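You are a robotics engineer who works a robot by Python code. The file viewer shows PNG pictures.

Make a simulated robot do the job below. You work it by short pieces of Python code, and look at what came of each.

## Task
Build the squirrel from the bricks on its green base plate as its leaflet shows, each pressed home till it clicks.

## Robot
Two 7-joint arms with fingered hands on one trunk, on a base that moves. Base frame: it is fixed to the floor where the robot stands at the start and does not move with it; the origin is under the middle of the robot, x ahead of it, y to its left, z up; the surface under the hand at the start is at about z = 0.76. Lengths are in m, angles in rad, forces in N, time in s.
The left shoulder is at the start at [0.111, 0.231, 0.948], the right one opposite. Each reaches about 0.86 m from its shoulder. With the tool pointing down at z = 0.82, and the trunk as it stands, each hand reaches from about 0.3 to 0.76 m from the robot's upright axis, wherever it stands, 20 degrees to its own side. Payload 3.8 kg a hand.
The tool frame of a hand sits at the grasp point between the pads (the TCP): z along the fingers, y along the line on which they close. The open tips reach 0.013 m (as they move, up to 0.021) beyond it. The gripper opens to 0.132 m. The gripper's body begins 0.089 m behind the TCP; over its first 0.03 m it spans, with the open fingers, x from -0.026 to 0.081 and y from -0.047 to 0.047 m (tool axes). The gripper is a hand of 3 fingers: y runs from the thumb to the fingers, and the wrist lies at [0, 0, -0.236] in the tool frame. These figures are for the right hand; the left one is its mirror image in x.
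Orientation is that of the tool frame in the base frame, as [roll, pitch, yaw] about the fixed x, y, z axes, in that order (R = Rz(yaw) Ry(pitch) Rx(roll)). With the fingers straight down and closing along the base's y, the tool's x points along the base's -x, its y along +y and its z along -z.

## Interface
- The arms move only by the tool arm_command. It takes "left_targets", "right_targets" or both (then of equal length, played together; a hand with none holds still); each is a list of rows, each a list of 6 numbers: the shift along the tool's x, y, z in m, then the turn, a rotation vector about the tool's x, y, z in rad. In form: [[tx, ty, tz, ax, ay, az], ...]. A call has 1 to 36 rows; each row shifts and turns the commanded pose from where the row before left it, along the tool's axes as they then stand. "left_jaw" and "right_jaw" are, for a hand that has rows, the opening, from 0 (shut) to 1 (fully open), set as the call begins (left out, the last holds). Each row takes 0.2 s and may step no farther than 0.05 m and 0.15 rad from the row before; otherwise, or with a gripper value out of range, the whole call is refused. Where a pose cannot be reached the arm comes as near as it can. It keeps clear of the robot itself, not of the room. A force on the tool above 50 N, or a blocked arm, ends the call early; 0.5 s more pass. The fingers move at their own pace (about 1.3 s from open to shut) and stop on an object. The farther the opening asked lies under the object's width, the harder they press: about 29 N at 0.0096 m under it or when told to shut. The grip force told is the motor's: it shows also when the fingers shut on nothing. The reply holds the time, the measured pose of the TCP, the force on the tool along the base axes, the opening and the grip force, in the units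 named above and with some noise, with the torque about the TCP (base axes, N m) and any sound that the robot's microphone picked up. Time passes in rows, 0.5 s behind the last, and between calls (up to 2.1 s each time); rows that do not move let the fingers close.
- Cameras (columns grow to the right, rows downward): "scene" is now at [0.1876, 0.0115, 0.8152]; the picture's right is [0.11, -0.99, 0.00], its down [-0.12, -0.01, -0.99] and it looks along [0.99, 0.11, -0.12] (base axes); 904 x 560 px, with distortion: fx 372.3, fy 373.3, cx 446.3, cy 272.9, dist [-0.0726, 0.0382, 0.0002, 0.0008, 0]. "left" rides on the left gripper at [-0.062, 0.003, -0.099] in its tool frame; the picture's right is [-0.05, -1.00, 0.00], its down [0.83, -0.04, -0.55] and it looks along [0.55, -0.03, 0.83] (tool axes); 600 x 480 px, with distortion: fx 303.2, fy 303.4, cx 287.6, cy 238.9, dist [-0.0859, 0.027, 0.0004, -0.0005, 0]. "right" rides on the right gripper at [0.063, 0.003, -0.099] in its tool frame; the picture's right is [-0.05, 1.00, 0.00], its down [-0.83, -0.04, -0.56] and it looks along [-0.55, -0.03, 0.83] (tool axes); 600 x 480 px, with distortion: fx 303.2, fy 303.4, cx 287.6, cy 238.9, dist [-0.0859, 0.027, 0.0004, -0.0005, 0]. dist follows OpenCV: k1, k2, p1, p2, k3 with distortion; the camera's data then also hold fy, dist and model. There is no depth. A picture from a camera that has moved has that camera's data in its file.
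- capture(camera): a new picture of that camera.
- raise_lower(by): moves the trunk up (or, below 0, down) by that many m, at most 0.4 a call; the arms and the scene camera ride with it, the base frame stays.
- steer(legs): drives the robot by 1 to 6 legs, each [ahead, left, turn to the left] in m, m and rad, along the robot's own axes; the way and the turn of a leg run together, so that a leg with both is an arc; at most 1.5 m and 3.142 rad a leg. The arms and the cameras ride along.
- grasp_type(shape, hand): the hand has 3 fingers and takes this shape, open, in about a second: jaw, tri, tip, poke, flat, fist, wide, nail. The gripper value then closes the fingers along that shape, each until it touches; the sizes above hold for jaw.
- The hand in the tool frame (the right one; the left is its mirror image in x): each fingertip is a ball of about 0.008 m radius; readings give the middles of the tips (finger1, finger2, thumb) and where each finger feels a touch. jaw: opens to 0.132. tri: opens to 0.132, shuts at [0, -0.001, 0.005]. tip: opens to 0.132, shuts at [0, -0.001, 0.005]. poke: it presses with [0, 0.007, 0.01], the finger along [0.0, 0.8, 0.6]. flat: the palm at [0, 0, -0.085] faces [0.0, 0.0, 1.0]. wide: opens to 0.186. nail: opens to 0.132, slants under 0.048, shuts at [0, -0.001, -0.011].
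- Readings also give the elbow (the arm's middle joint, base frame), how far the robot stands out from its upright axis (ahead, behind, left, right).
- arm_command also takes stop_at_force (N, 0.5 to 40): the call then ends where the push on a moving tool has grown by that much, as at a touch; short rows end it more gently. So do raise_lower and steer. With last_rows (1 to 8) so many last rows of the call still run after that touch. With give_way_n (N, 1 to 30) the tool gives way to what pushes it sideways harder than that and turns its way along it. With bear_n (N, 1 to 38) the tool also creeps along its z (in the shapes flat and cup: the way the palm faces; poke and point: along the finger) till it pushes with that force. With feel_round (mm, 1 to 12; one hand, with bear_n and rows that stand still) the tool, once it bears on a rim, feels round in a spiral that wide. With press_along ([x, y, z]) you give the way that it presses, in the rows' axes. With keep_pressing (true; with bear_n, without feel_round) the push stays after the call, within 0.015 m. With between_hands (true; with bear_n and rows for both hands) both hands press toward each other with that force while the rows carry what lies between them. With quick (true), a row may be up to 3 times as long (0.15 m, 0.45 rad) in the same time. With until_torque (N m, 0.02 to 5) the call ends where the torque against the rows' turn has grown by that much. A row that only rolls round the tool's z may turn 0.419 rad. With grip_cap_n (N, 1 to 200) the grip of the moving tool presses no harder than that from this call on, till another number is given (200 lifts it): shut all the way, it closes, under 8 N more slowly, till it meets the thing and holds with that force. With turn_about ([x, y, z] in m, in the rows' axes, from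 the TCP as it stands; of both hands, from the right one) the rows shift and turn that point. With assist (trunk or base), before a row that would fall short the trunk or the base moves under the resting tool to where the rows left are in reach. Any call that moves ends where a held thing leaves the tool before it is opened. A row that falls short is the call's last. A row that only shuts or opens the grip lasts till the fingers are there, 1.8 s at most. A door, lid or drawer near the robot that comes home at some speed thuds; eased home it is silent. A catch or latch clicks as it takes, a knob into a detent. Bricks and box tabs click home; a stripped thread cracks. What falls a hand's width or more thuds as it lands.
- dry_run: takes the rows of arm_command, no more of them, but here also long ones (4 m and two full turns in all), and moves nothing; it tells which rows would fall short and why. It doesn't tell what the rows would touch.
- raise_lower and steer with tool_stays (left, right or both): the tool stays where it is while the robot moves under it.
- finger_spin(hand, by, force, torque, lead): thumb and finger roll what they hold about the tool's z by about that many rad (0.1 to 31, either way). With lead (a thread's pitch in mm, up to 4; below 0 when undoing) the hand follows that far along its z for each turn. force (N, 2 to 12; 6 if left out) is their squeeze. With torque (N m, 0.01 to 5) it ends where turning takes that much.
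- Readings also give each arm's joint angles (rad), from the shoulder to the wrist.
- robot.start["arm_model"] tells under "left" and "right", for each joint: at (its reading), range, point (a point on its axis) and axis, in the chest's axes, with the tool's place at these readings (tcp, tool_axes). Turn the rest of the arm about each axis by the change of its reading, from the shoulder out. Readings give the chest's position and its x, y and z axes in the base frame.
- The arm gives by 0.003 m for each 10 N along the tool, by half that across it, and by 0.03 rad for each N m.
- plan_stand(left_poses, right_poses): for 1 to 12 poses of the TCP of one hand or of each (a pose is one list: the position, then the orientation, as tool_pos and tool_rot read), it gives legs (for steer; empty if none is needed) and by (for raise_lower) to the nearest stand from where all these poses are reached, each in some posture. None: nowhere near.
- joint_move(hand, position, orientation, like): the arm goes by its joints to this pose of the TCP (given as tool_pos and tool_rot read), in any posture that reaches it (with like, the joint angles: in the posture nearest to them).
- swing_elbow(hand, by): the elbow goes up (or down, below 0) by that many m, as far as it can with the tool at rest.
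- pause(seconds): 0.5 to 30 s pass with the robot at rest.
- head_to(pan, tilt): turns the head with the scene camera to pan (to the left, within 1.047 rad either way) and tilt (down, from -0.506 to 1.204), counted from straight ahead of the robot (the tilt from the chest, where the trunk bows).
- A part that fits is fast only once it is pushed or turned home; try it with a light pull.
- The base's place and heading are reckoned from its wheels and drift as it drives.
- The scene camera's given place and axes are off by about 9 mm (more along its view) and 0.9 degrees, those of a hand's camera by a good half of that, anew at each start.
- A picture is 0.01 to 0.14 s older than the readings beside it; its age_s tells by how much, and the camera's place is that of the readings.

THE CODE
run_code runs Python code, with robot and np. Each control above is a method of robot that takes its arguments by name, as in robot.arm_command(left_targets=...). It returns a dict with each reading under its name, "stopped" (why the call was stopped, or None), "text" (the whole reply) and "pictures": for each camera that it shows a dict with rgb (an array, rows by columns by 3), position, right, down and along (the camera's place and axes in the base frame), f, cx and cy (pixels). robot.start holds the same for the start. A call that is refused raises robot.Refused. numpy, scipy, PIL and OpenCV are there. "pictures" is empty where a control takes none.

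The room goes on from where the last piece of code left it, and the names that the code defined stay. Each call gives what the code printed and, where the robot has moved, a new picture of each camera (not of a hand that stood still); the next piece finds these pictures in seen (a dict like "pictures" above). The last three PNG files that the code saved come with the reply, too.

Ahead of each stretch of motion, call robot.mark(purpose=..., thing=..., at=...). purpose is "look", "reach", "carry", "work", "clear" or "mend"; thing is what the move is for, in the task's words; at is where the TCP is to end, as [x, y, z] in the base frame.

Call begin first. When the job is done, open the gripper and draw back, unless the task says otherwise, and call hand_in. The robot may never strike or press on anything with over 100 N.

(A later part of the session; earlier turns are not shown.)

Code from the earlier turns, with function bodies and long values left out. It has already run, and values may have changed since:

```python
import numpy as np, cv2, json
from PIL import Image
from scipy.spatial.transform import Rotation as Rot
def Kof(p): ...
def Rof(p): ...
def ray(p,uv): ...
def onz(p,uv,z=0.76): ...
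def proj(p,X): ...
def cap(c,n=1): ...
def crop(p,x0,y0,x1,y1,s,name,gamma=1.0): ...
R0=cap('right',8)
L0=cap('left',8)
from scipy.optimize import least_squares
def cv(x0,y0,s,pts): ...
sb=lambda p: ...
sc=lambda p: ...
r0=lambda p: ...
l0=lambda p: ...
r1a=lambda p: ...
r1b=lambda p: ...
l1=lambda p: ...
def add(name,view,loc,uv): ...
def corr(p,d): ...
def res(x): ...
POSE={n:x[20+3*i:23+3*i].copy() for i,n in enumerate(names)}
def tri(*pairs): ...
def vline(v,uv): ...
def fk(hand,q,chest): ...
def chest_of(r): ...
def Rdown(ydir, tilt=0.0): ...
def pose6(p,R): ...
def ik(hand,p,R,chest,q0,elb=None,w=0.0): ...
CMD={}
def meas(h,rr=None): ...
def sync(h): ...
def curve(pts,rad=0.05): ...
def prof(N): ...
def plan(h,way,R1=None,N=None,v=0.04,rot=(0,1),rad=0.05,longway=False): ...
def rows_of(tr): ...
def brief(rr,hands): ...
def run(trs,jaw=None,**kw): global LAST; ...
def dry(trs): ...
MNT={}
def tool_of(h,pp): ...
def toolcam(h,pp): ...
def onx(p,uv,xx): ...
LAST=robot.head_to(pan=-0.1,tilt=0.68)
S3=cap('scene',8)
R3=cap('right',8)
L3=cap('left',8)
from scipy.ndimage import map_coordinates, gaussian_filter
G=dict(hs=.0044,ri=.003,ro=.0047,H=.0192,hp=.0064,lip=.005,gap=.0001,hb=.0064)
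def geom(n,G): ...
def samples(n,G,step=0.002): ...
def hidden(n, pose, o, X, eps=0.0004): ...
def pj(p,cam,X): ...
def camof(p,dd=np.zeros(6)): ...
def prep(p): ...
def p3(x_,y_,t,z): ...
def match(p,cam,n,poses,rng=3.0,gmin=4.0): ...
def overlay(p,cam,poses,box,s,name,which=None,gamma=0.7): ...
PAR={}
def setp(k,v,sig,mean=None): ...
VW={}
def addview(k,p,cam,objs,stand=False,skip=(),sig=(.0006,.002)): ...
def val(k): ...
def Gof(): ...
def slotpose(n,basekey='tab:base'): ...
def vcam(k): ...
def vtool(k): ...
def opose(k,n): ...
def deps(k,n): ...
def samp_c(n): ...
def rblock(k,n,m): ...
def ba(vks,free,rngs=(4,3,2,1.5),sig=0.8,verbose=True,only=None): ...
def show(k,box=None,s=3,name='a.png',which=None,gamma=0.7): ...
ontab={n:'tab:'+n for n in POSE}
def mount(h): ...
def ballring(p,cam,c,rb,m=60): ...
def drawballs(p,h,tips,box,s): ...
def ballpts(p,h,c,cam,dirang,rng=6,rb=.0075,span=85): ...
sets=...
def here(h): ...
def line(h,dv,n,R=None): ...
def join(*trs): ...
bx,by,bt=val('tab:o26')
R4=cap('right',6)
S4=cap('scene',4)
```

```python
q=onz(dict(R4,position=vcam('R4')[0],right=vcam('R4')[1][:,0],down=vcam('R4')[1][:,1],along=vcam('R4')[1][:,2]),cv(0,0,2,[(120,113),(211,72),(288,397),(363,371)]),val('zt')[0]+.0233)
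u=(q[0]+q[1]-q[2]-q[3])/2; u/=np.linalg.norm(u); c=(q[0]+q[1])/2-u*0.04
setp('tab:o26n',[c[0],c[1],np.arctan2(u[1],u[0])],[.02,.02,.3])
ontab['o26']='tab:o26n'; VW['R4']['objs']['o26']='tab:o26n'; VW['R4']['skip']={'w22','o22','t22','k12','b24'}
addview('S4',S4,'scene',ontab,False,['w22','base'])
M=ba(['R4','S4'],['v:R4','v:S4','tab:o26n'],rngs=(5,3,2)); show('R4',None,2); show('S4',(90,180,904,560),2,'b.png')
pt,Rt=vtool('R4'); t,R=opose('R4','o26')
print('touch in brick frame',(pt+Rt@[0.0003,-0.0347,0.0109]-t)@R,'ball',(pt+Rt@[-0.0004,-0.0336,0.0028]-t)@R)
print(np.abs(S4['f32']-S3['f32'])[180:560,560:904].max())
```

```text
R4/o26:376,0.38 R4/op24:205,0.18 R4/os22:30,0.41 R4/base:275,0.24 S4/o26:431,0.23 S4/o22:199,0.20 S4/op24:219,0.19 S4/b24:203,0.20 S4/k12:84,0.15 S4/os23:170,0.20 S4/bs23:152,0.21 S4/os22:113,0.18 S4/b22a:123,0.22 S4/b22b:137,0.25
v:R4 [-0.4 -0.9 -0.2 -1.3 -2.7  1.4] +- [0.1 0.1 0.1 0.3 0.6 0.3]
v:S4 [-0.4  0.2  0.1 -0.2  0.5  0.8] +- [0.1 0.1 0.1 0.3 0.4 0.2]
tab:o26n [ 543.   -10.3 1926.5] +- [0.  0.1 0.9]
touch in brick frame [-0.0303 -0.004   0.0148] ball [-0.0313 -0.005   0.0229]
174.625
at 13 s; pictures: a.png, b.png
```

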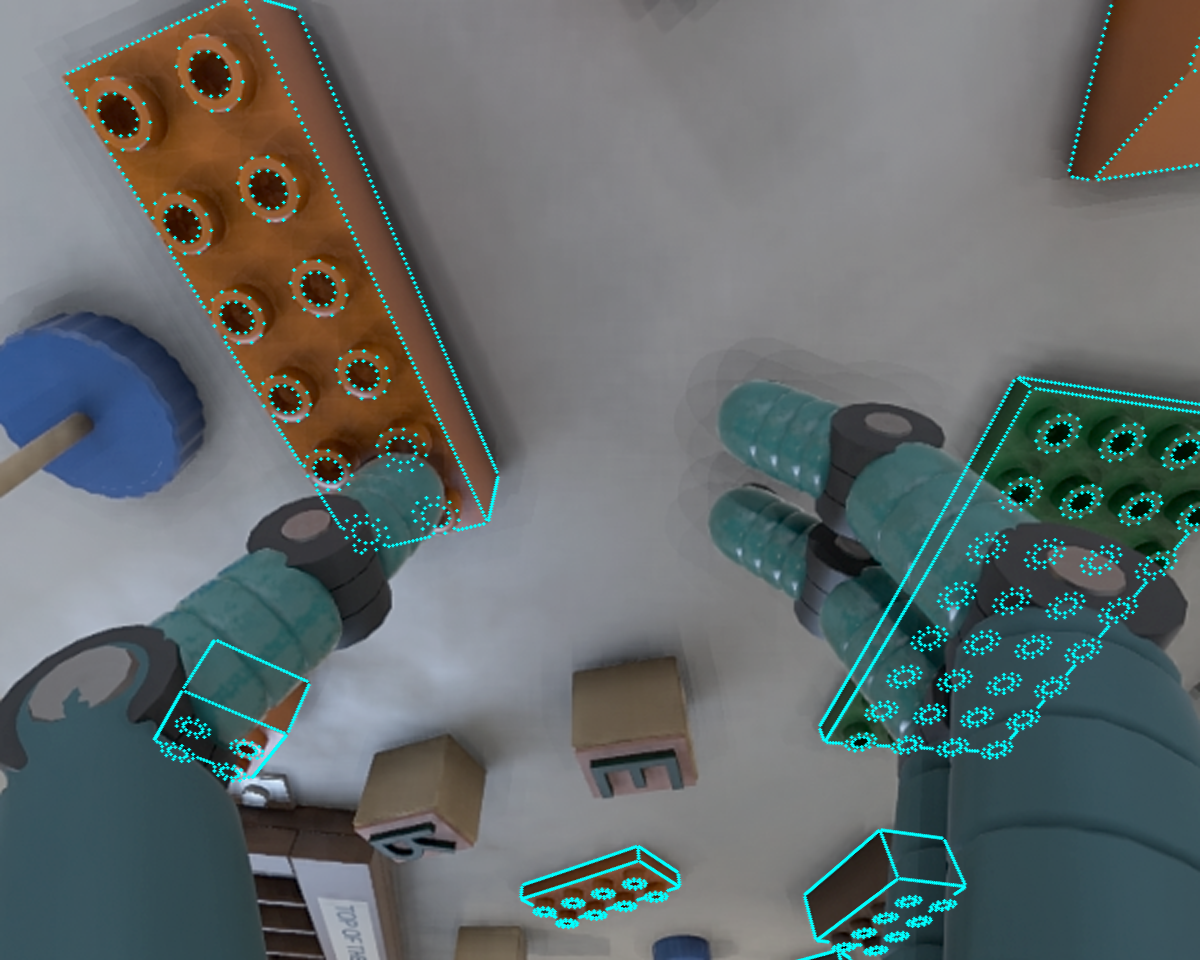

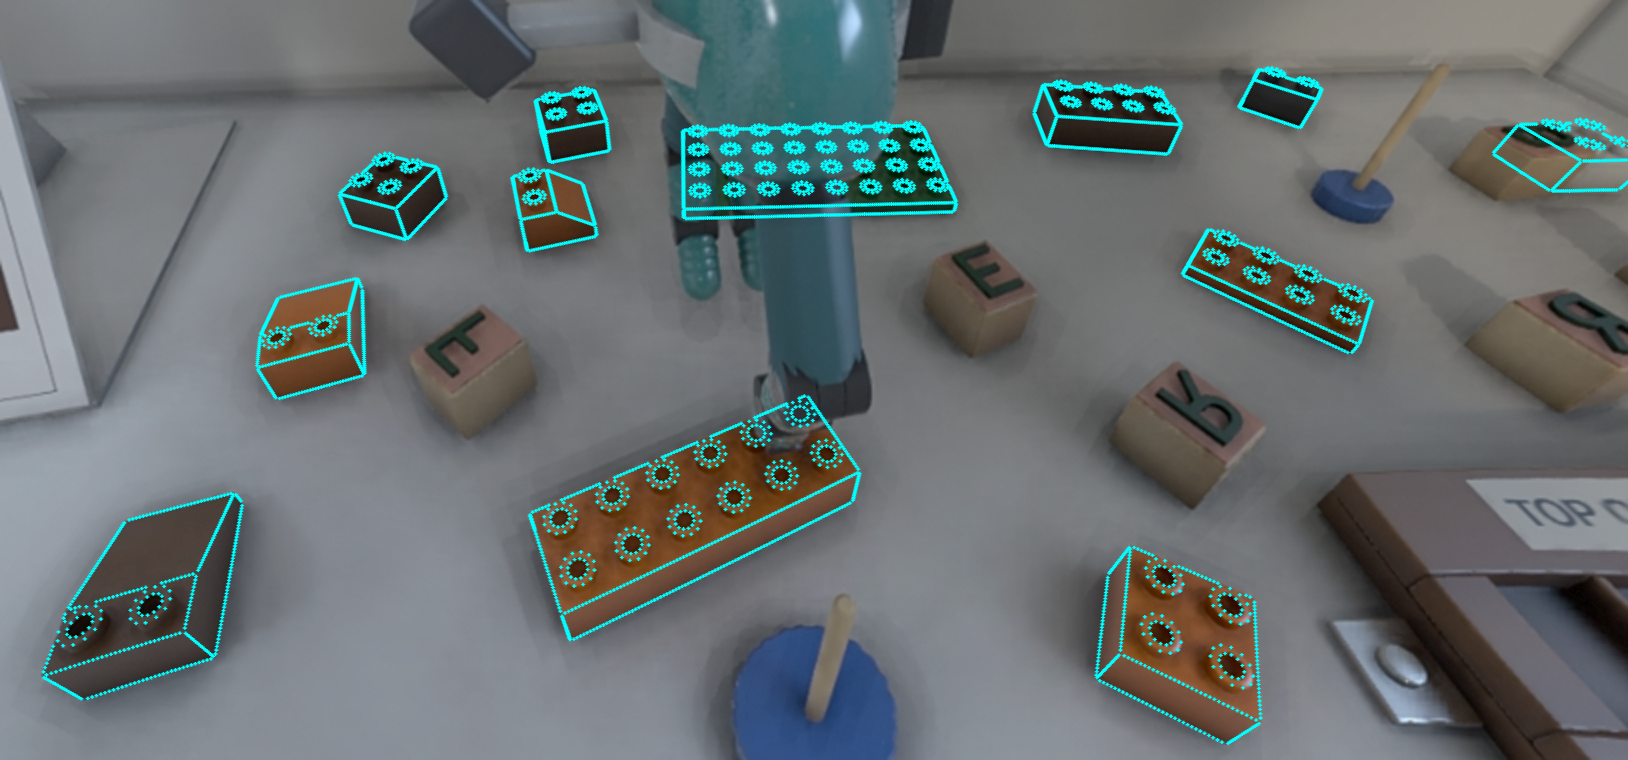

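```python
LIN=2.2
def match(p,cam,n,poses,rng=3.0,gmin=4.0):
    prep(p)
    if 'lin' not in p:
        a=(p.get('f32',p['rgb']).astype(np.float32)/255)**LIN
        p['lin']=np.stack([gaussian_filter(a[...,i],0.6) for i in range(3)],-1)
    X,T,Y=samples(n,G); t,R=poses[n]; W=X@R.T+t
    uv=pj(p,cam,W); uv2=pj(p,cam,W+(T@R.T)*1e-4); tt=uv2-uv; ln=np.linalg.norm(tt,axis=1); tt/=ln[:,None]
    nn=np.c_[-tt[:,1],tt[:,0]]; Hh,Ww=p['mask'].shape; Xc=(W-cam[0])@cam[1]
    ok=(Xc[:,2]>0.02)&(uv[:,0]>4)&(uv[:,0]<Ww-5)&(uv[:,1]>4)&(uv[:,1]<Hh-5)&(np.abs(Xc[:,:2]).max(1)<1.5*Xc[:,2])
    if not ok.any(): return None
    for m,ps in poses.items():
        if np.linalg.norm(ps[0][:2]-t[:2])<0.15: ok&=~hidden(m,ps,cam[0],W)
    ok[ok]&=~p['mask'][uv[ok,1].round().astype(int),uv[ok,0].round().astype(int)]
    scale=p['f']/Xc[:,2]*1e-3
    ok&=~((Y==2)&(scale<1.4))&~((Y==1)&(scale<0.75))
    idx=np.where(ok)[0]
    if len(idx)<4: return None
    s=np.arange(-rng-1,rng+1.01,0.25); pts=uv[idx,None,:]+s[None,:,None]*nn[idx,None,:]
    pr=np.stack([map_coordinates(p['lin'][...,c],[pts[...,1],pts[...,0]],order=1,mode='nearest') for c in range(3)],-1)
    m0=np.maximum(pr.mean((1,2),keepdims=True),1e-3); pr=pr*255/LIN*m0**(1/LIN-1)
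    g=(pr[:,4:]-pr[:,:-4]); s=s[2:-2]; lum=g.sum(-1)/np.sqrt(3); chroma=np.linalg.norm(g-g.mean(-1,keepdims=True),axis=-1)
    y=Y[idx][:,None]
    mag=np.where(y==1,np.maximum(lum,0),np.where(y==2,np.maximum(-lum,0),np.sqrt(0.5*lum**2+4*chroma**2)))
    pk=np.zeros_like(mag,bool); pk[:,1:-1]=(mag[:,1:-1]>=mag[:,:-2])&(mag[:,1:-1]>mag[:,2:])
    sc_=np.where(pk,mag*np.exp(-0.5*(s/(0.7*rng))**2),0); j=sc_.argmax(1); ii=np.arange(len(j)); k=pk[ii,j]&(mag[ii,j]>gmin)
    j=np.clip(j,1,len(s)-2); a,b,c=mag[ii,j-1],mag[ii,j],mag[ii,j+1]; off=s[j]+0.25*0.5*(a-c)/np.minimum(a-2*b+c,-1e-6)
    w=np.clip(b/15,0.25,1)*np.where(Y[idx]==3,0.6,1)
    if k.sum()<4: return None
    return dict(idx=idx[k],q=uv[idx[k]]+off[k,None]*nn[idx[k]],nn=nn[idx[k]],w=w[k],off=off[k],Y=Y[idx[k]])
dz=0.7613-val('zt')[0]; setp('zt',[0.7613],.0002)
for c,k in(('right','R3'),('left','L3'),('scene','S3')): PAR['cal:'+c][0][:3]+=Rof(VW[k]['p']).T@[0,0,dz]; PAR['cal:'+c][2][:3]*=2
M=ba(list(VW),list(PAR),rngs=(2,1.5,1.5),verbose=False)
print({k:round(v*1000,2) for k,v in Gof().items()}, mount('right')[0], mount('left')[0], np.median(np.abs(np.concatenate([rblock(*m) for m in M]))))
for k in PAR:
    if k[:3] in('tab','cal','sta') or k in('v:R3','v:R4'): print(k,(val(k)*1000).round(1))
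```

```text
{'hs': np.float64(4.36), 'ri': np.float64(2.93), 'ro': np.float64(4.59), 'H': np.float64(19.13), 'hp': np.float64(6.63), 'lip': np.float64(7.04), 'gap': np.float64(0.16), 'hb': np.float64(6.05)} [ 0.0631  0.0026 -0.0912] [-0.0643  0.0015 -0.1001] 0.24173340336860724
cal:scene [-8.1  6.8 21.7 -3.2 -4.4 -2.6]
cal:left [ 2.1 -1.1 -1.5 -8.3 -2.9 -6.6]
cal:right [-0.9 -5.1  6.   8.3  6.4  2.3]
stand [ 1.8 -0.2 -0.4]
tab:o26 [ 592.8  -33.7 1680.4]
tab:o22 [ 491.6 -136.8  984.2]
tab:op24 [ 616.2 -260.7  724.7]
tab:b24 [ 735.6 -245.2 1355.8]
tab:k12 [ 746.  -357.4 -821. ]
tab:w22 [ 680.3 -462.7 1493.2]
tab:os23 [629.5 132.6 273. ]
tab:bs23 [535.7 149.  213.4]
tab:os22 [  692.     43.6 -1341.7]
tab:b22a [ 706.5  119.  1139. ]
tab:b22b [ 756.7   38.3 1799.4]
tab:t22 [472.6 390.9 413.6]
tab:base [ 715.9  -81.  1508.9]
v:R3 [-0.2  0.2  0.3  1.8  0.3  0.2]
v:R4 [-0.1 -0.5  0.  -1.5 -0.8  0.8]
tab:o26n [ 542.9  -10.4 1926.5]
at 13 s; pictures: none, as the robot has not moved
```

```python
PAR['G'][0][:]=[.0044,.00293,.0046,.0192,.0064,.007,.00015,.0062]; G.update(Gof())
CMD['right']=(np.array([bx,by,0.782]),Rdown(bt-np.pi/2))
bx,by,bt=val('tab:o26n')
robot.mark(purpose="mend", thing="orange 2x6 brick", at=[float(bx),float(by),0.82])
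rr=run({'right':plan('right',[CMD['right'][0]+[0,0,0.04]],v=0.02)})
tr=plan('right',[[0.59,-0.033,0.872],[bx,by,0.872],[bx,by,0.82]],Rdown(bt),v=0.03,rot=(0,.72),rad=0.03)
print(len(tr)); 
rr=run({'right':tr},jaw={'right':0.114})
def look(k,h,skip=(),n=6,objs=None):
    p=cap(h,n); addview(k,p,h,objs or ontab,False,skip)
    if h!='scene': CMD[h]=tool_of(h,p)
    return p
c0=CMD['right']; look('R5','right',['w22','t22','k12','b24']); print((CMD['right'][0]-c0[0])*1000)
M=ba(['R5'],['v:R5','tab:o26n'],rngs=(5,3,2)); show('R5',None,2)
```

```text
t 14.3 stopped: None | chest [0.2197, -0.0006, 1.1601] robot [0.2143, 0.0004, -0.004] out [0.447, 0.28, 0.623, 0.381]
  right [ 0.5927 -0.0332  0.8232] d_cmd mm [-0.3  0.4  1.2] deg [-0.04 -0.15  0.05] F [-0.1, -0.4, -0.2] T [0.01, -0.05, -0.03] open 0.0509 grip 0.0
   q [1.634, 0.681, -1.536, 1.925, 1.4, -1.307, 1.499] elbow [0.5721, -0.3192, 1.142] tips [[0.0119, 0.0339, 0.0061], [-0.0117, 0.034, 0.0063], [0.0003, -0.0346, 0.0039]]
  >> right joints allow a turn about the tool's z of: [1.571, -4.538]
22
t 18.8 stopped: None | chest [0.2199, -0.0006, 1.1598] robot [0.2143, 0.0004, -0.004] out [0.43, 0.28, 0.623, 0.357]
  right [ 0.5434 -0.0108  0.8205] d_cmd mm [ 0.5 -0.4  0.5] deg [ 0.05 -0.04  0.22] F [-1.2, -0.8, 1.0] T [0.04, 0.04, -0.01] open 0.1131 grip 0.0
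   q [1.698, 0.604, -1.614, 2.032, 1.375, -1.264, -0.119] elbow [0.58, -0.2959, 1.152] tips [[0.0123, 0.0652, 0.0046], [-0.0116, 0.0651, 0.0047], [0.0003, -0.0662, 0.0046]]
  >> right joints allow a turn about the tool's z of: [3.316, -2.793]
[-0.9219  0.5266 -1.3479]
R5/o26:464,0.25 R5/o22:31,0.18 R5/os23:163,0.26 R5/bs23:79,0.36 R5/os22:126,0.23 R5/b22a:139,0.23 R5/b22b:127,0.18 R5/base:424,0.21
v:R5 [-0.2 -0.1  2.2 -0.4  0.6  1.8] +- [0.1 0.2 0.1 0.5 0.4 0.5]
tab:o26n [ 541.5   -9.5 1924.6] +- [0.1 0.1 1.1]
at 19 s; pictures: scene, right, a.png
```

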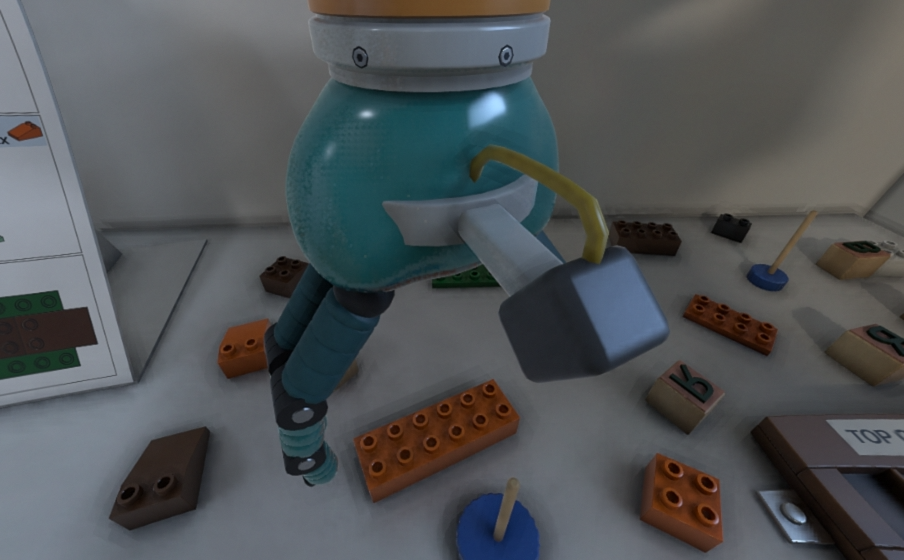

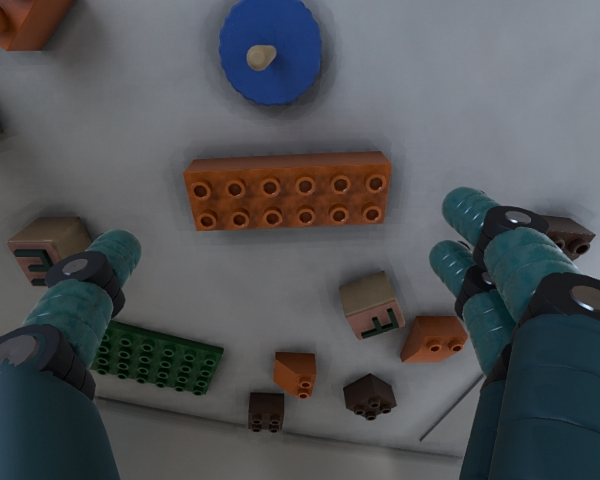

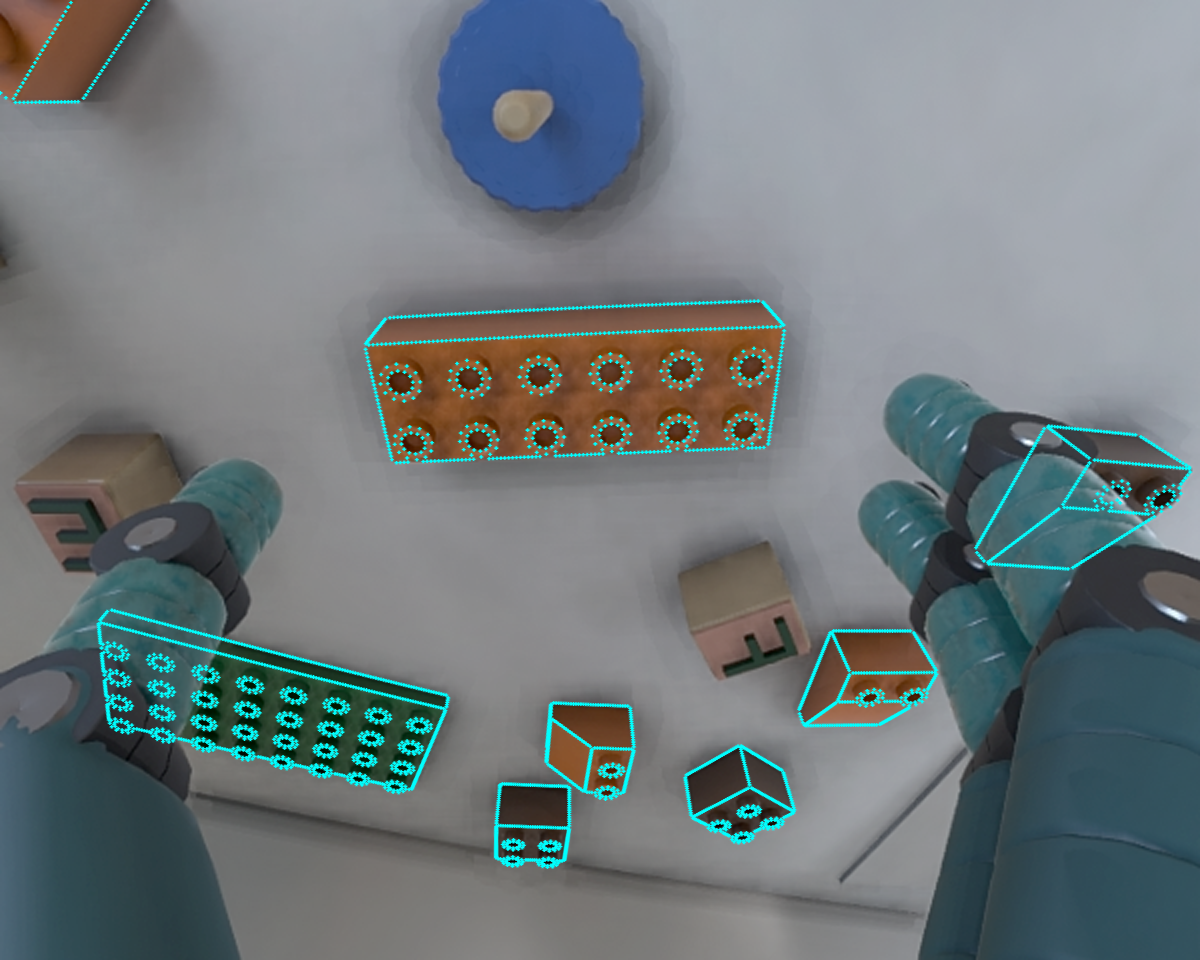

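```python
CMD['right']=c0
def look(k,h,skip=(),n=6,objs=None):
    p=cap(h,n); addview(k,p,h,objs or ontab,False,skip,sig=(.0009,.002))
    if h!='scene': VW[k]['cmd']=CMD[h]
    return p
VW['R5']['cmd']=c0
def tocmd(k,p,R):
    pv,Rv=vtool(k); pc,Rc=VW[k]['cmd']; return np.array(p)+(pc-pv),Rc@Rv.T@R
pv,Rv=vtool('R5'); print('vision - cmd',(pv-c0[0])*1000,np.degrees(Rot.from_matrix(Rv@c0[1].T).as_rotvec()))
bx,by,bt=val('tab:o26n'); ZT=val('zt')[0]
gp,gR=tocmd('R5',[bx,by,ZT+0.0187],Rdown(bt))
robot.mark(purpose="reach", thing="orange 2x6 brick", at=[float(v) for v in gp])
rr=run({'right':plan('right',[gp+[0,0,0.022],gp],gR,v=0.008,rot=(0,.5),rad=.01)},stop_at_force=6)
if rr['stopped'] is None:
    rr=run({'right':line('right',[0,0,0],3)},jaw={'right':0.083})
```

```text
vision - cmd [-1.2457  0.54    0.8095] [ 0.2001 -0.0442  0.1796]
t 21.0 stopped: None | chest [0.2198, -0.0006, 1.1598] robot [0.2143, 0.0004, -0.004] out [0.43, 0.28, 0.623, 0.352]
  right [ 0.5432 -0.01    0.779 ] d_cmd mm [ 0.5 -0.  -0.2] deg [ 0.31 -0.07 -0.06] F [0.8, -0.1, -0.5] T [0.01, 0.04, -0.02] open 0.1131 grip 0.1
   q [1.627, 0.564, -1.663, 1.974, 1.288, -1.225, -0.115] elbow [0.5801, -0.2858, 1.1227] tips [[0.0123, 0.0652, 0.0046], [-0.0116, 0.0651, 0.0047], [0.0003, -0.0662, 0.0046]]
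  >> right joints allow a turn about the tool's z of: [3.491, -2.967]
t 22.7 stopped: None | chest [0.2199, -0.0006, 1.1598] robot [0.2143, 0.0004, -0.004] out [0.43, 0.28, 0.623, 0.352]
  right [ 0.5432 -0.0099  0.7791] d_cmd mm [ 0.5  0.1 -0.1] deg [ 0.31 -0.07 -0.06] F [-0.4, 0.6, -0.1] T [0.01, -0.02, 0.02] open 0.0862 grip 12.8
   q [1.628, 0.564, -1.663, 1.974, 1.29, -1.225, -0.115] elbow [0.5763, -0.2837, 1.1228] tips [[0.0118, 0.0513, 0.0053], [-0.0117, 0.0509, 0.0056], [-0.0005, -0.0564, 0.004]]
  >> left_mean force: [-0.06, -0.1, -0.13]
  >> right_mean force: [-0.2, 0.26, 0.37]
  >> right_touch: [[0.0127, 0.0447, 0.0047], [-0.0124, 0.0457, 0.005], [-0.0005, -0.05, 0.0031]]
  >> right joints allow a turn about the tool's z of: [3.491, -2.967]
at 23 s; pictures: scene, right
```

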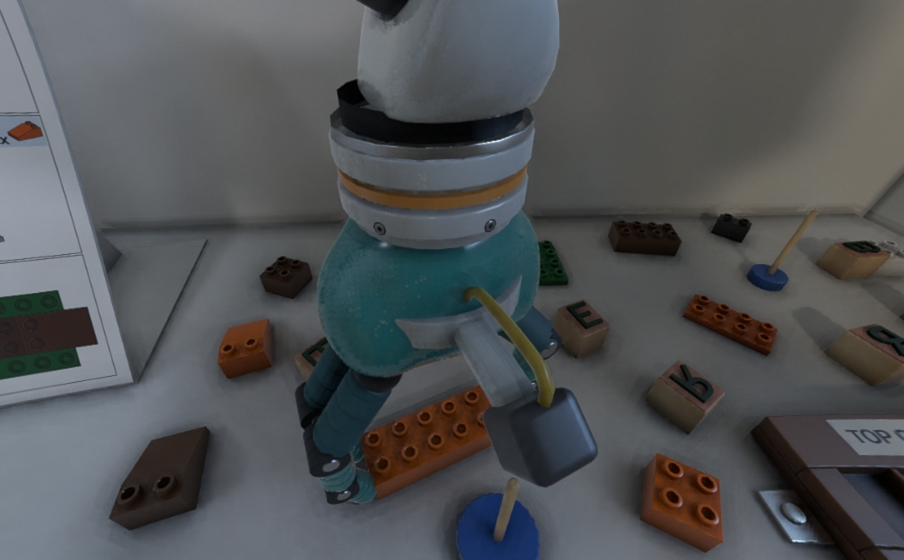

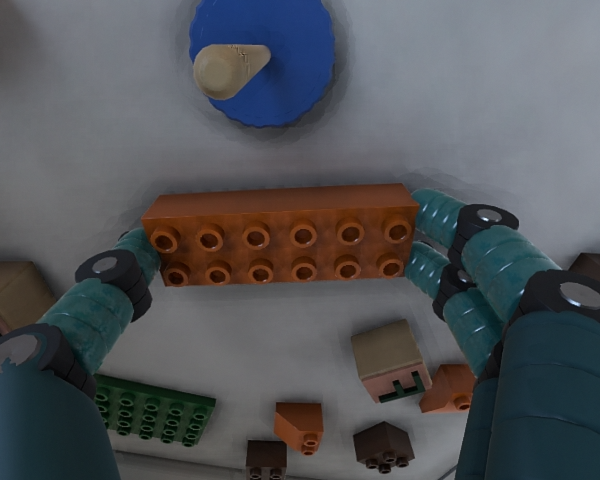

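```python
def sethand(n,key,t,R): setp(key,np.r_[t,Rot.from_matrix(R).as_rotvec()],[.004]*3+[.1]*3)
def inhand(key): e=val(key); return e[:3],Rot.from_rotvec(e[3:]).as_matrix()
def tool_for(n,key,up=0.0,side=0.0):
    t,R=slotpose(n); th,Rh=inhand(key); Rt=R@Rh.T
    u=p3(*val('tab:base'),0)[1][:,0]
    return t+[0,0,up]+u*side-Rt@th,Rt
state=dict(ontab)
look('R6','right',['w22','t22','k12','b24'],objs=state)
pv,Rv=tool_of('right',VW['R6']['p']); t,R=opose('R6','o26'); sethand('o26','hand:o26',[0,-0.0026,0.0187],Rv.T@R)
state['o26']='hand:o26'; VW['R6']['objs']=dict(state)
M=ba(['R6'],['v:R6','hand:o26'],rngs=(8,5,3,2)); print(np.degrees(Rot.from_matrix(inhand('hand:o26')[1]).as_euler('xyz')))
gp,gR=tool_for('o26','hand:o26',up=0.013); print(gp,np.degrees(Rot.from_matrix(gR).as_euler('xyz')))
gR=Rdown(val('tab:base')[2])
p0=CMD['right'][0]
robot.mark(purpose="carry", thing="orange 2x6 brick", at=[float(v) for v in gp-[0,0,0.013]])
tr=join(line('right',[0,0,0],1),plan('right',[[p0[0],p0[1],0.835],[gp[0],gp[1],0.835],gp],gR,v=0.03,rot=(.15,.8),rad=0.04))
rr=run({'right':tr},jaw={'right':0.0})
look('R7','right',['w22','t22','k12','b24'],objs=state)
M=ba(['R7'],['v:R7','hand:o26'],rngs=(8,5,3,2)); show('R7',(100,100,500,400),3.5)
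```

```text
R6/o26:409,0.23 R6/os23:103,0.28 R6/bs23:14,0.73 R6/os22:148,0.24 R6/b22a:152,0.25 R6/b22b:63,0.26 R6/base:522,0.23
v:R6 [-0.5  0.3  1.5 -1.  -1.2  1. ] +- [0.2 0.3 0.2 0.5 0.8 1. ]
hand:o26 [   -0.4    -2.5    18.3 -2227.8 -2221.2    -2. ] +- [0.1 0.  0.1 3.1 1.7 3.9]
[179.7735   0.125   89.8307]
[ 0.7168 -0.0625  0.7988] [-179.8743   -0.2261  176.2821]
t 25.5 stopped: None | chest [0.2194, -0.0006, 1.1604] robot [0.2143, 0.0004, -0.004] out [0.551, 0.28, 0.623, 0.379]
  right [ 0.7161 -0.065   0.7994] d_cmd mm [-0.7 -2.5  0.6] deg [-0.09  0.01  0.19] F [0.7, -0.2, 0.5] T [-0.01, 0.0, -0.01] open 0.0841 grip 28.7
   q [1.625, 0.635, -1.557, 1.44, 1.527, -1.237, -0.361] elbow [0.574, -0.3093, 1.1335] tips [[0.0118, 0.0513, 0.0053], [-0.0117, 0.0509, 0.0056], [-0.0005, -0.0564, 0.004]]
  >> right_touch: [[0.0115, 0.0457, 0.0057], [-0.0124, 0.0464, 0.0055], [0.0003, -0.0496, 0.0024]]
  >> right joints allow a turn about the tool's z of: [3.316, -2.618]
R7/o26:417,0.28 R7/os22:115,0.41 R7/b22b:20,0.59 R7/base:394,0.28
v:R7 [ 0.1  0.   0.9 -0.4  0.6  2.1] +- [0.2 0.1 0.1 0.9 1.7 0.4]
hand:o26 [   -0.5    -2.3    18.2 -2230.5 -2221.8    -7.7] +- [0.1 0.  0.1 3.  1.8 4. ]
at 26 s; pictures: scene, right, a.png
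```

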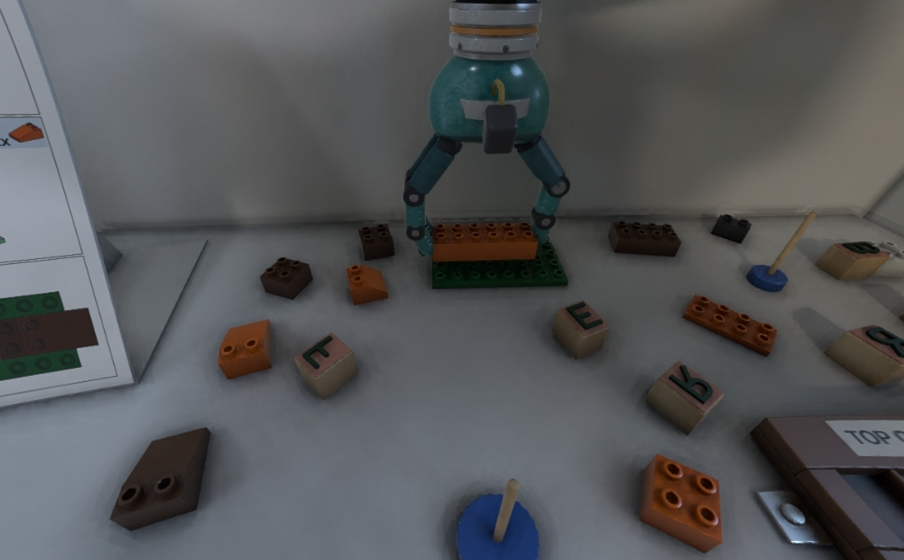

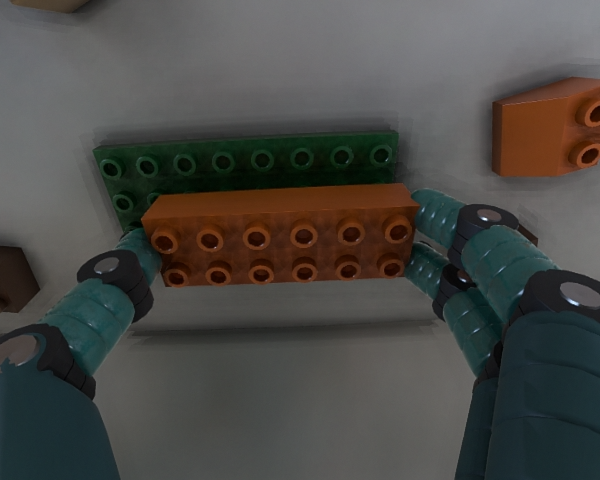

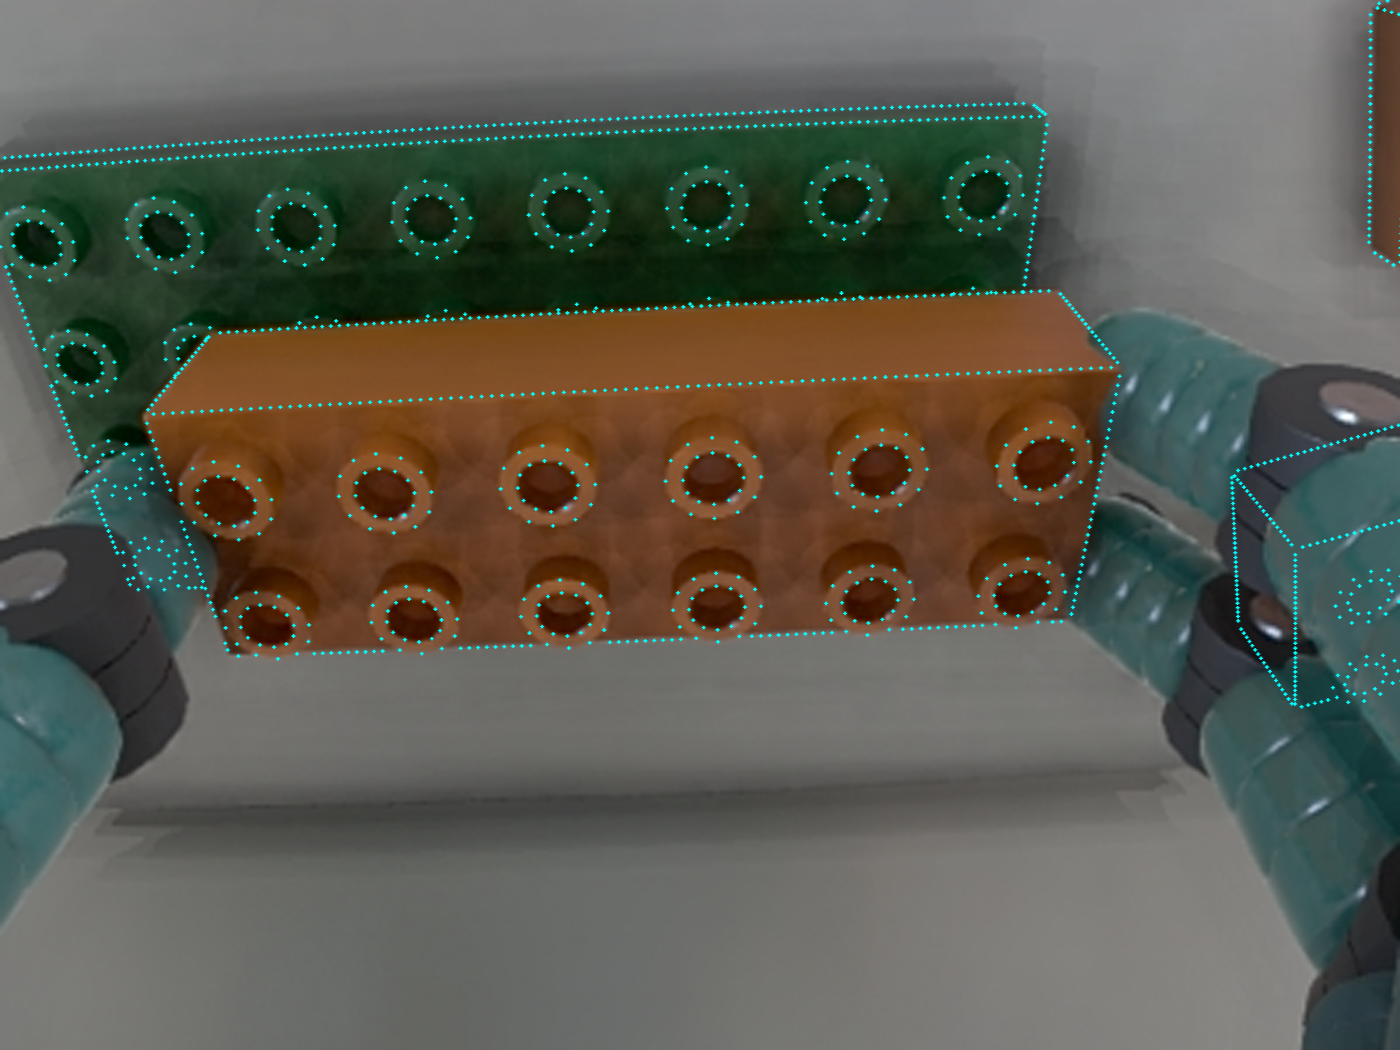

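```python
def offs(k,n):
    t,R=opose(k,n); ts,Rs=slotpose(n); Rb=p3(*val('tab:base'),0)[1]
    print(k,n,'off (u,v,z) mm',((t-ts)@Rb*1000).round(2),'deg',np.degrees(Rot.from_matrix(R@Rs.T).as_rotvec()@Rb).round(2))
offs('R7','o26')
M=ba(['R7'],['v:R7','hand:o26'],rngs=(2,1.5),only=['o26','base']); offs('R7','o26')
t,R=opose('R7','o26'); setp('free:tmp',np.r_[t,Rot.from_matrix(R).as_rotvec()],[.003]*3+[.02]*3)
look('S7','scene',['w22'],objs=dict(state,o26='free:tmp'))
M=ba(['S7'],['v:S7','free:tmp'],rngs=(3,2,1.5)); offs('S7','o26'); show('S7',(400,190,600,300),7)
pv,Rv=vtool('R7'); print('vision - cmd',(pv-CMD['right'][0])*1000,np.degrees(Rot.from_matrix(Rv@CMD['right'][1].T).as_rotvec()))
```

```text
R7 o26 off (u,v,z) mm [-1.1  -0.01 14.24] deg [-0.54 -0.12  0.45]
R7/o26:415,0.26 R7/base:392,0.28
v:R7 [ 0.1  0.1  0.9 -0.8  0.4  1.2] +- [0.2 0.2 0.1 1.5 1.9 0.8]
hand:o26 [   -0.6    -2.3    18.2 -2231.8 -2222.7    -9.2] +- [0.1 0.  0.1 3.1 1.9 4.2]
R7 o26 off (u,v,z) mm [-1.08 -0.04 14.26] deg [-0.66 -0.12  0.41]
S7/o26:282,0.24 S7/o22:198,0.29 S7/op24:219,0.27 S7/b24:206,0.22 S7/k12:74,0.20 S7/os23:174,0.24 S7/bs23:156,0.31 S7/os22:118,0.22 S7/b22a:118,0.24 S7/b22b:139,0.28 S7/base:305,0.28
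v:S7 [-0.   0.  -0.   0.6  0.4  0.7] +- [0.1 0.1 0.1 0.3 0.4 0.2]
free:tmp [ 718.9  -66.5  780.4    2.3    2.6 1514.8] +- [0.8 0.2 0.5 7.4 7.4 9.2]
S7 o26 off (u,v,z) mm [-1.37 -2.08 12.91] deg [0.18 0.01 0.34]
vision - cmd [-0.3453 -1.3237  1.1248] [ 0.0164 -0.0862  0.1794]
at 26 s; pictures: a.png
```

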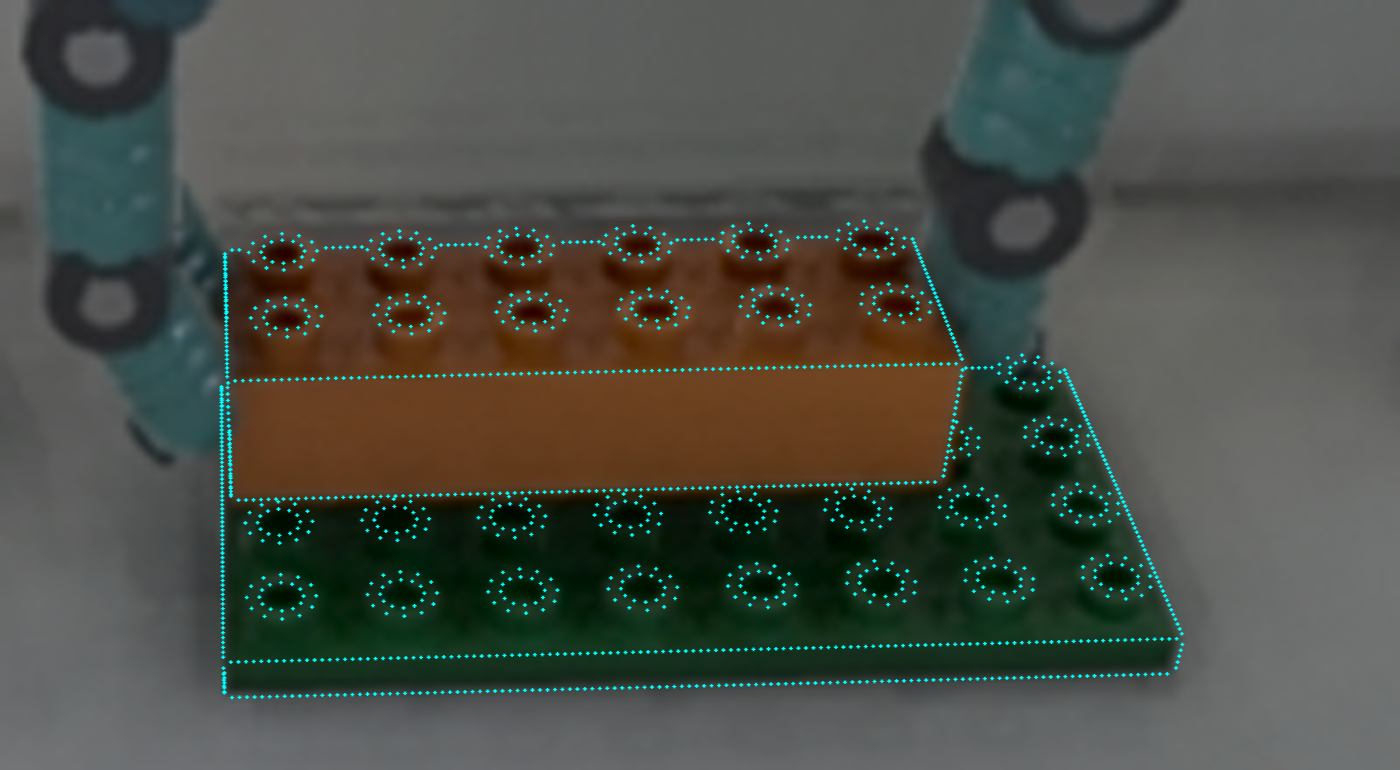

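```python
def fine_goal(k,h,n,up,side=0.0,tilt=False):
    # commanded pose that brings the held brick to its slot (+up), from what view k shows
    t,R=opose(k,n); ts,Rs=slotpose(n); u=p3(*val('tab:base'),0)[1][:,0]
    rv=Rot.from_matrix(Rs@R.T).as_rotvec()
    if not tilt: rv[:2]=0
    dR=Rot.from_rotvec(rv).as_matrix(); pv,Rv=vtool(k); pc,Rc=VW[k]['cmd']
    return pc+(ts+[0,0,up]+u*side+dR@(pv-t)-pv),dR@Rc
gp,gR=fine_goal('R7','right','o26',0.006)
robot.mark(purpose="carry", thing="orange 2x6 brick", at=[float(v) for v in gp-[0,0,0.006]])
rr=run({'right':plan('right',[gp],gR,N=2)})
look('R8','right',['w22','t22','k12','b24'],objs=state)
M=ba(['R8'],['v:R8','hand:o26'],rngs=(4,2,1.5),only=['o26','base']); offs('R8','o26')
```

```text
t 26.4 stopped: None | chest [0.2194, -0.0006, 1.1605] robot [0.2143, 0.0004, -0.004] out [0.552, 0.28, 0.623, 0.376]
  right [ 0.7191 -0.0622  0.7899] d_cmd mm [ 2.3 -0.8 -0.7] deg [-0.16 -0.1   0.09] F [0.6, -0.2, -0.2] T [0.0, 0.0, -0.01] open 0.0841 grip 29.1
   q [1.613, 0.62, -1.56, 1.419, 1.515, -1.227, -0.356] elbow [0.5749, -0.3041, 1.1293] tips [[0.0118, 0.0513, 0.0053], [-0.0117, 0.0509, 0.0056], [-0.0005, -0.0564, 0.004]]
  >> right_touch: [[0.0118, 0.0462, 0.0051], [-0.0123, 0.0463, 0.0052], [0.0004, -0.0498, 0.0017]]
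  >> right joints allow a turn about the tool's z of: [3.316, -2.618]
R8/o26:408,0.24 R8/base:381,0.32
v:R8 [-0.8  0.8  1.4 -0.4  0.6 -0.8] +- [0.2 0.2 0.1 1.4 1.8 0.8]
hand:o26 [   -0.6    -2.3    18.1 -2232.3 -2224.8   -13.9] +- [0.1 0.  0.1 3.2 1.8 4.2]
R8 o26 off (u,v,z) mm [ 1.37 -0.11  4.81] deg [-0.87 -0.05 -0.11]
at 26 s; pictures: scene, right
```

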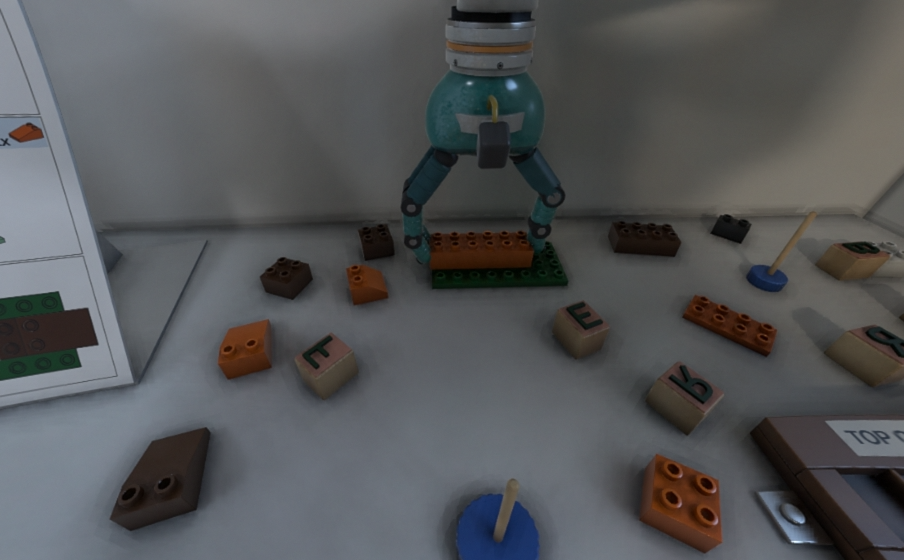

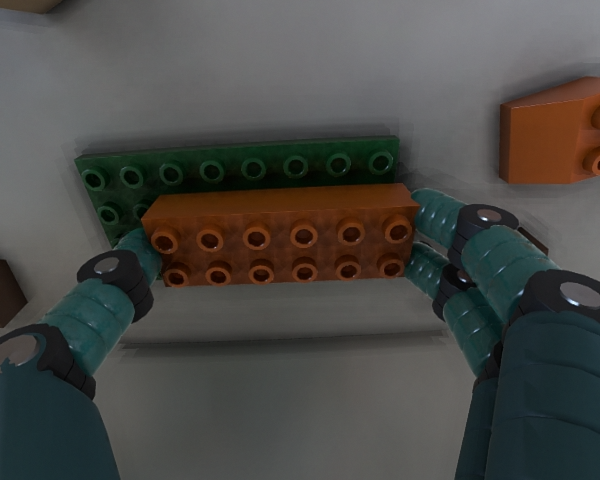

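```python
gp,gR=fine_goal('R8','right','o26',0.0047)
rr=run({'right':plan('right',[gp],gR,N=1)})
look('R9','right',['w22','t22','k12','b24'],objs=state)
M=ba(['R9'],['v:R9','hand:o26'],rngs=(4,2,1.5),only=['o26','base'],verbose=False); offs('R9','o26')
t,R=opose('R9','o26'); e=(t-slotpose('o26')[0])
if np.linalg.norm(e[:2])<0.0008:
    robot.mark(purpose="work", thing="orange 2x6 brick", at=[float(v) for v in gp-[0,0,0.0047]])
    rr=run({'right':line('right',[0,0,0],8)},bear_n=25)
    look('R10','right',['w22','t22','k12','b24'],objs=state)
    M=ba(['R10'],['v:R10','hand:o26'],rngs=(4,2,1.5),only=['o26','base']); offs('R10','o26')
```

```text
t 26.8 stopped: None | chest [0.2194, -0.0006, 1.1605] robot [0.2143, 0.0004, -0.004] out [0.552, 0.28, 0.623, 0.377]
  right [ 0.7186 -0.0638  0.7906] d_cmd mm [ 1.9 -1.1  0.2] deg [-0.16 -0.1  -0.02] F [1.1, 0.2, 0.4] T [0.04, 0.0, 0.01] open 0.0841 grip 29.0
   q [1.611, 0.621, -1.56, 1.421, 1.515, -1.227, -0.358] elbow [0.574, -0.3057, 1.1303] tips [[0.0118, 0.0513, 0.0053], [-0.0117, 0.0509, 0.0056], [-0.0005, -0.0564, 0.004]]
  >> right_touch: [[0.0121, 0.0464, 0.005], [-0.0122, 0.0453, 0.005], [0.0, -0.05, 0.0025]]
  >> right joints allow a turn about the tool's z of: [3.316, -2.618]
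R9 o26 off (u,v,z) mm [ 0.15 -2.11  4.54] deg [-0.84 -0.08 -0.19]
at 27 s; pictures: scene
```

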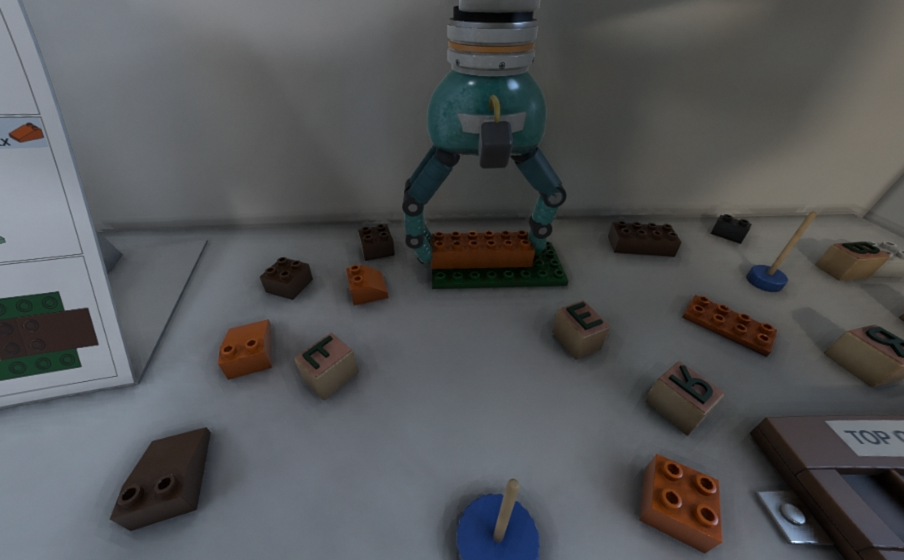

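```python
print('fk',fk('right',LAST['right_joint angles'],chest_of(LAST))[0],'cmd',CMD['right'][0])
for k in('R7','R8','R9'): print(k,VW[k]['p']['age_s'],'cam-derived',tool_of('right',VW[k]['p'])[0],'vision',vtool(k)[0],'cmd',VW[k]['cmd'][0])
look('R10','right',['w22','t22','k12','b24'],objs=state)
M=ba(['R10'],['v:R10','hand:o26'],rngs=(4,2,1.5),only=['o26','base']); offs('R10','o26')
k='R10'; print(k,VW[k]['p']['age_s'],'cam-derived',tool_of('right',VW[k]['p'])[0],'vision',vtool(k)[0])
show('R8',(60,100,500,320),3,'a.png'); show('R10',(60,100,500,320),3,'b.png')
print([robot.capture(camera='right')['pictures']['right']['age_s'] for i in range(5)])
```

```text
fk [ 0.7183 -0.0626  0.79  ] cmd [ 0.7167 -0.0627  0.7904]
R7 0.114 cam-derived [ 0.7164 -0.0639  0.7991] vision [ 0.7165 -0.0638  0.7999] cmd [ 0.7168 -0.0625  0.7988]
R8 0.113 cam-derived [ 0.7175 -0.062   0.789 ] vision [ 0.7166 -0.0613  0.7905] cmd [ 0.7168 -0.0614  0.7906]
R9 0.099 cam-derived [ 0.7197 -0.0632  0.7895] vision [ 0.7186 -0.0627  0.7902] cmd [ 0.7167 -0.0627  0.7904]
R10/o26:405,0.24 R10/base:231,0.51
v:R10 [-1.   0.6  0.7 -0.4  0.4 -1.6] +- [0.2 0.2 0.2 1.6 1.9 1.1]
hand:o26 [   -0.6    -2.3    18.2 -2232.3 -2224.4   -13.1] +- [0.1 0.  0.1 3.1 1.8 4.2]
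R10 o26 off (u,v,z) mm [ 0.13 -2.11  4.49] deg [-0.79 -0.09 -0.19]
R10 0.099 cam-derived [ 0.7197 -0.0632  0.7895] vision [ 0.7186 -0.0627  0.7902]
[0.099, 0.099, 0.099, 0.099, 0.099]
at 27 s; pictures: a.png, b.png
```

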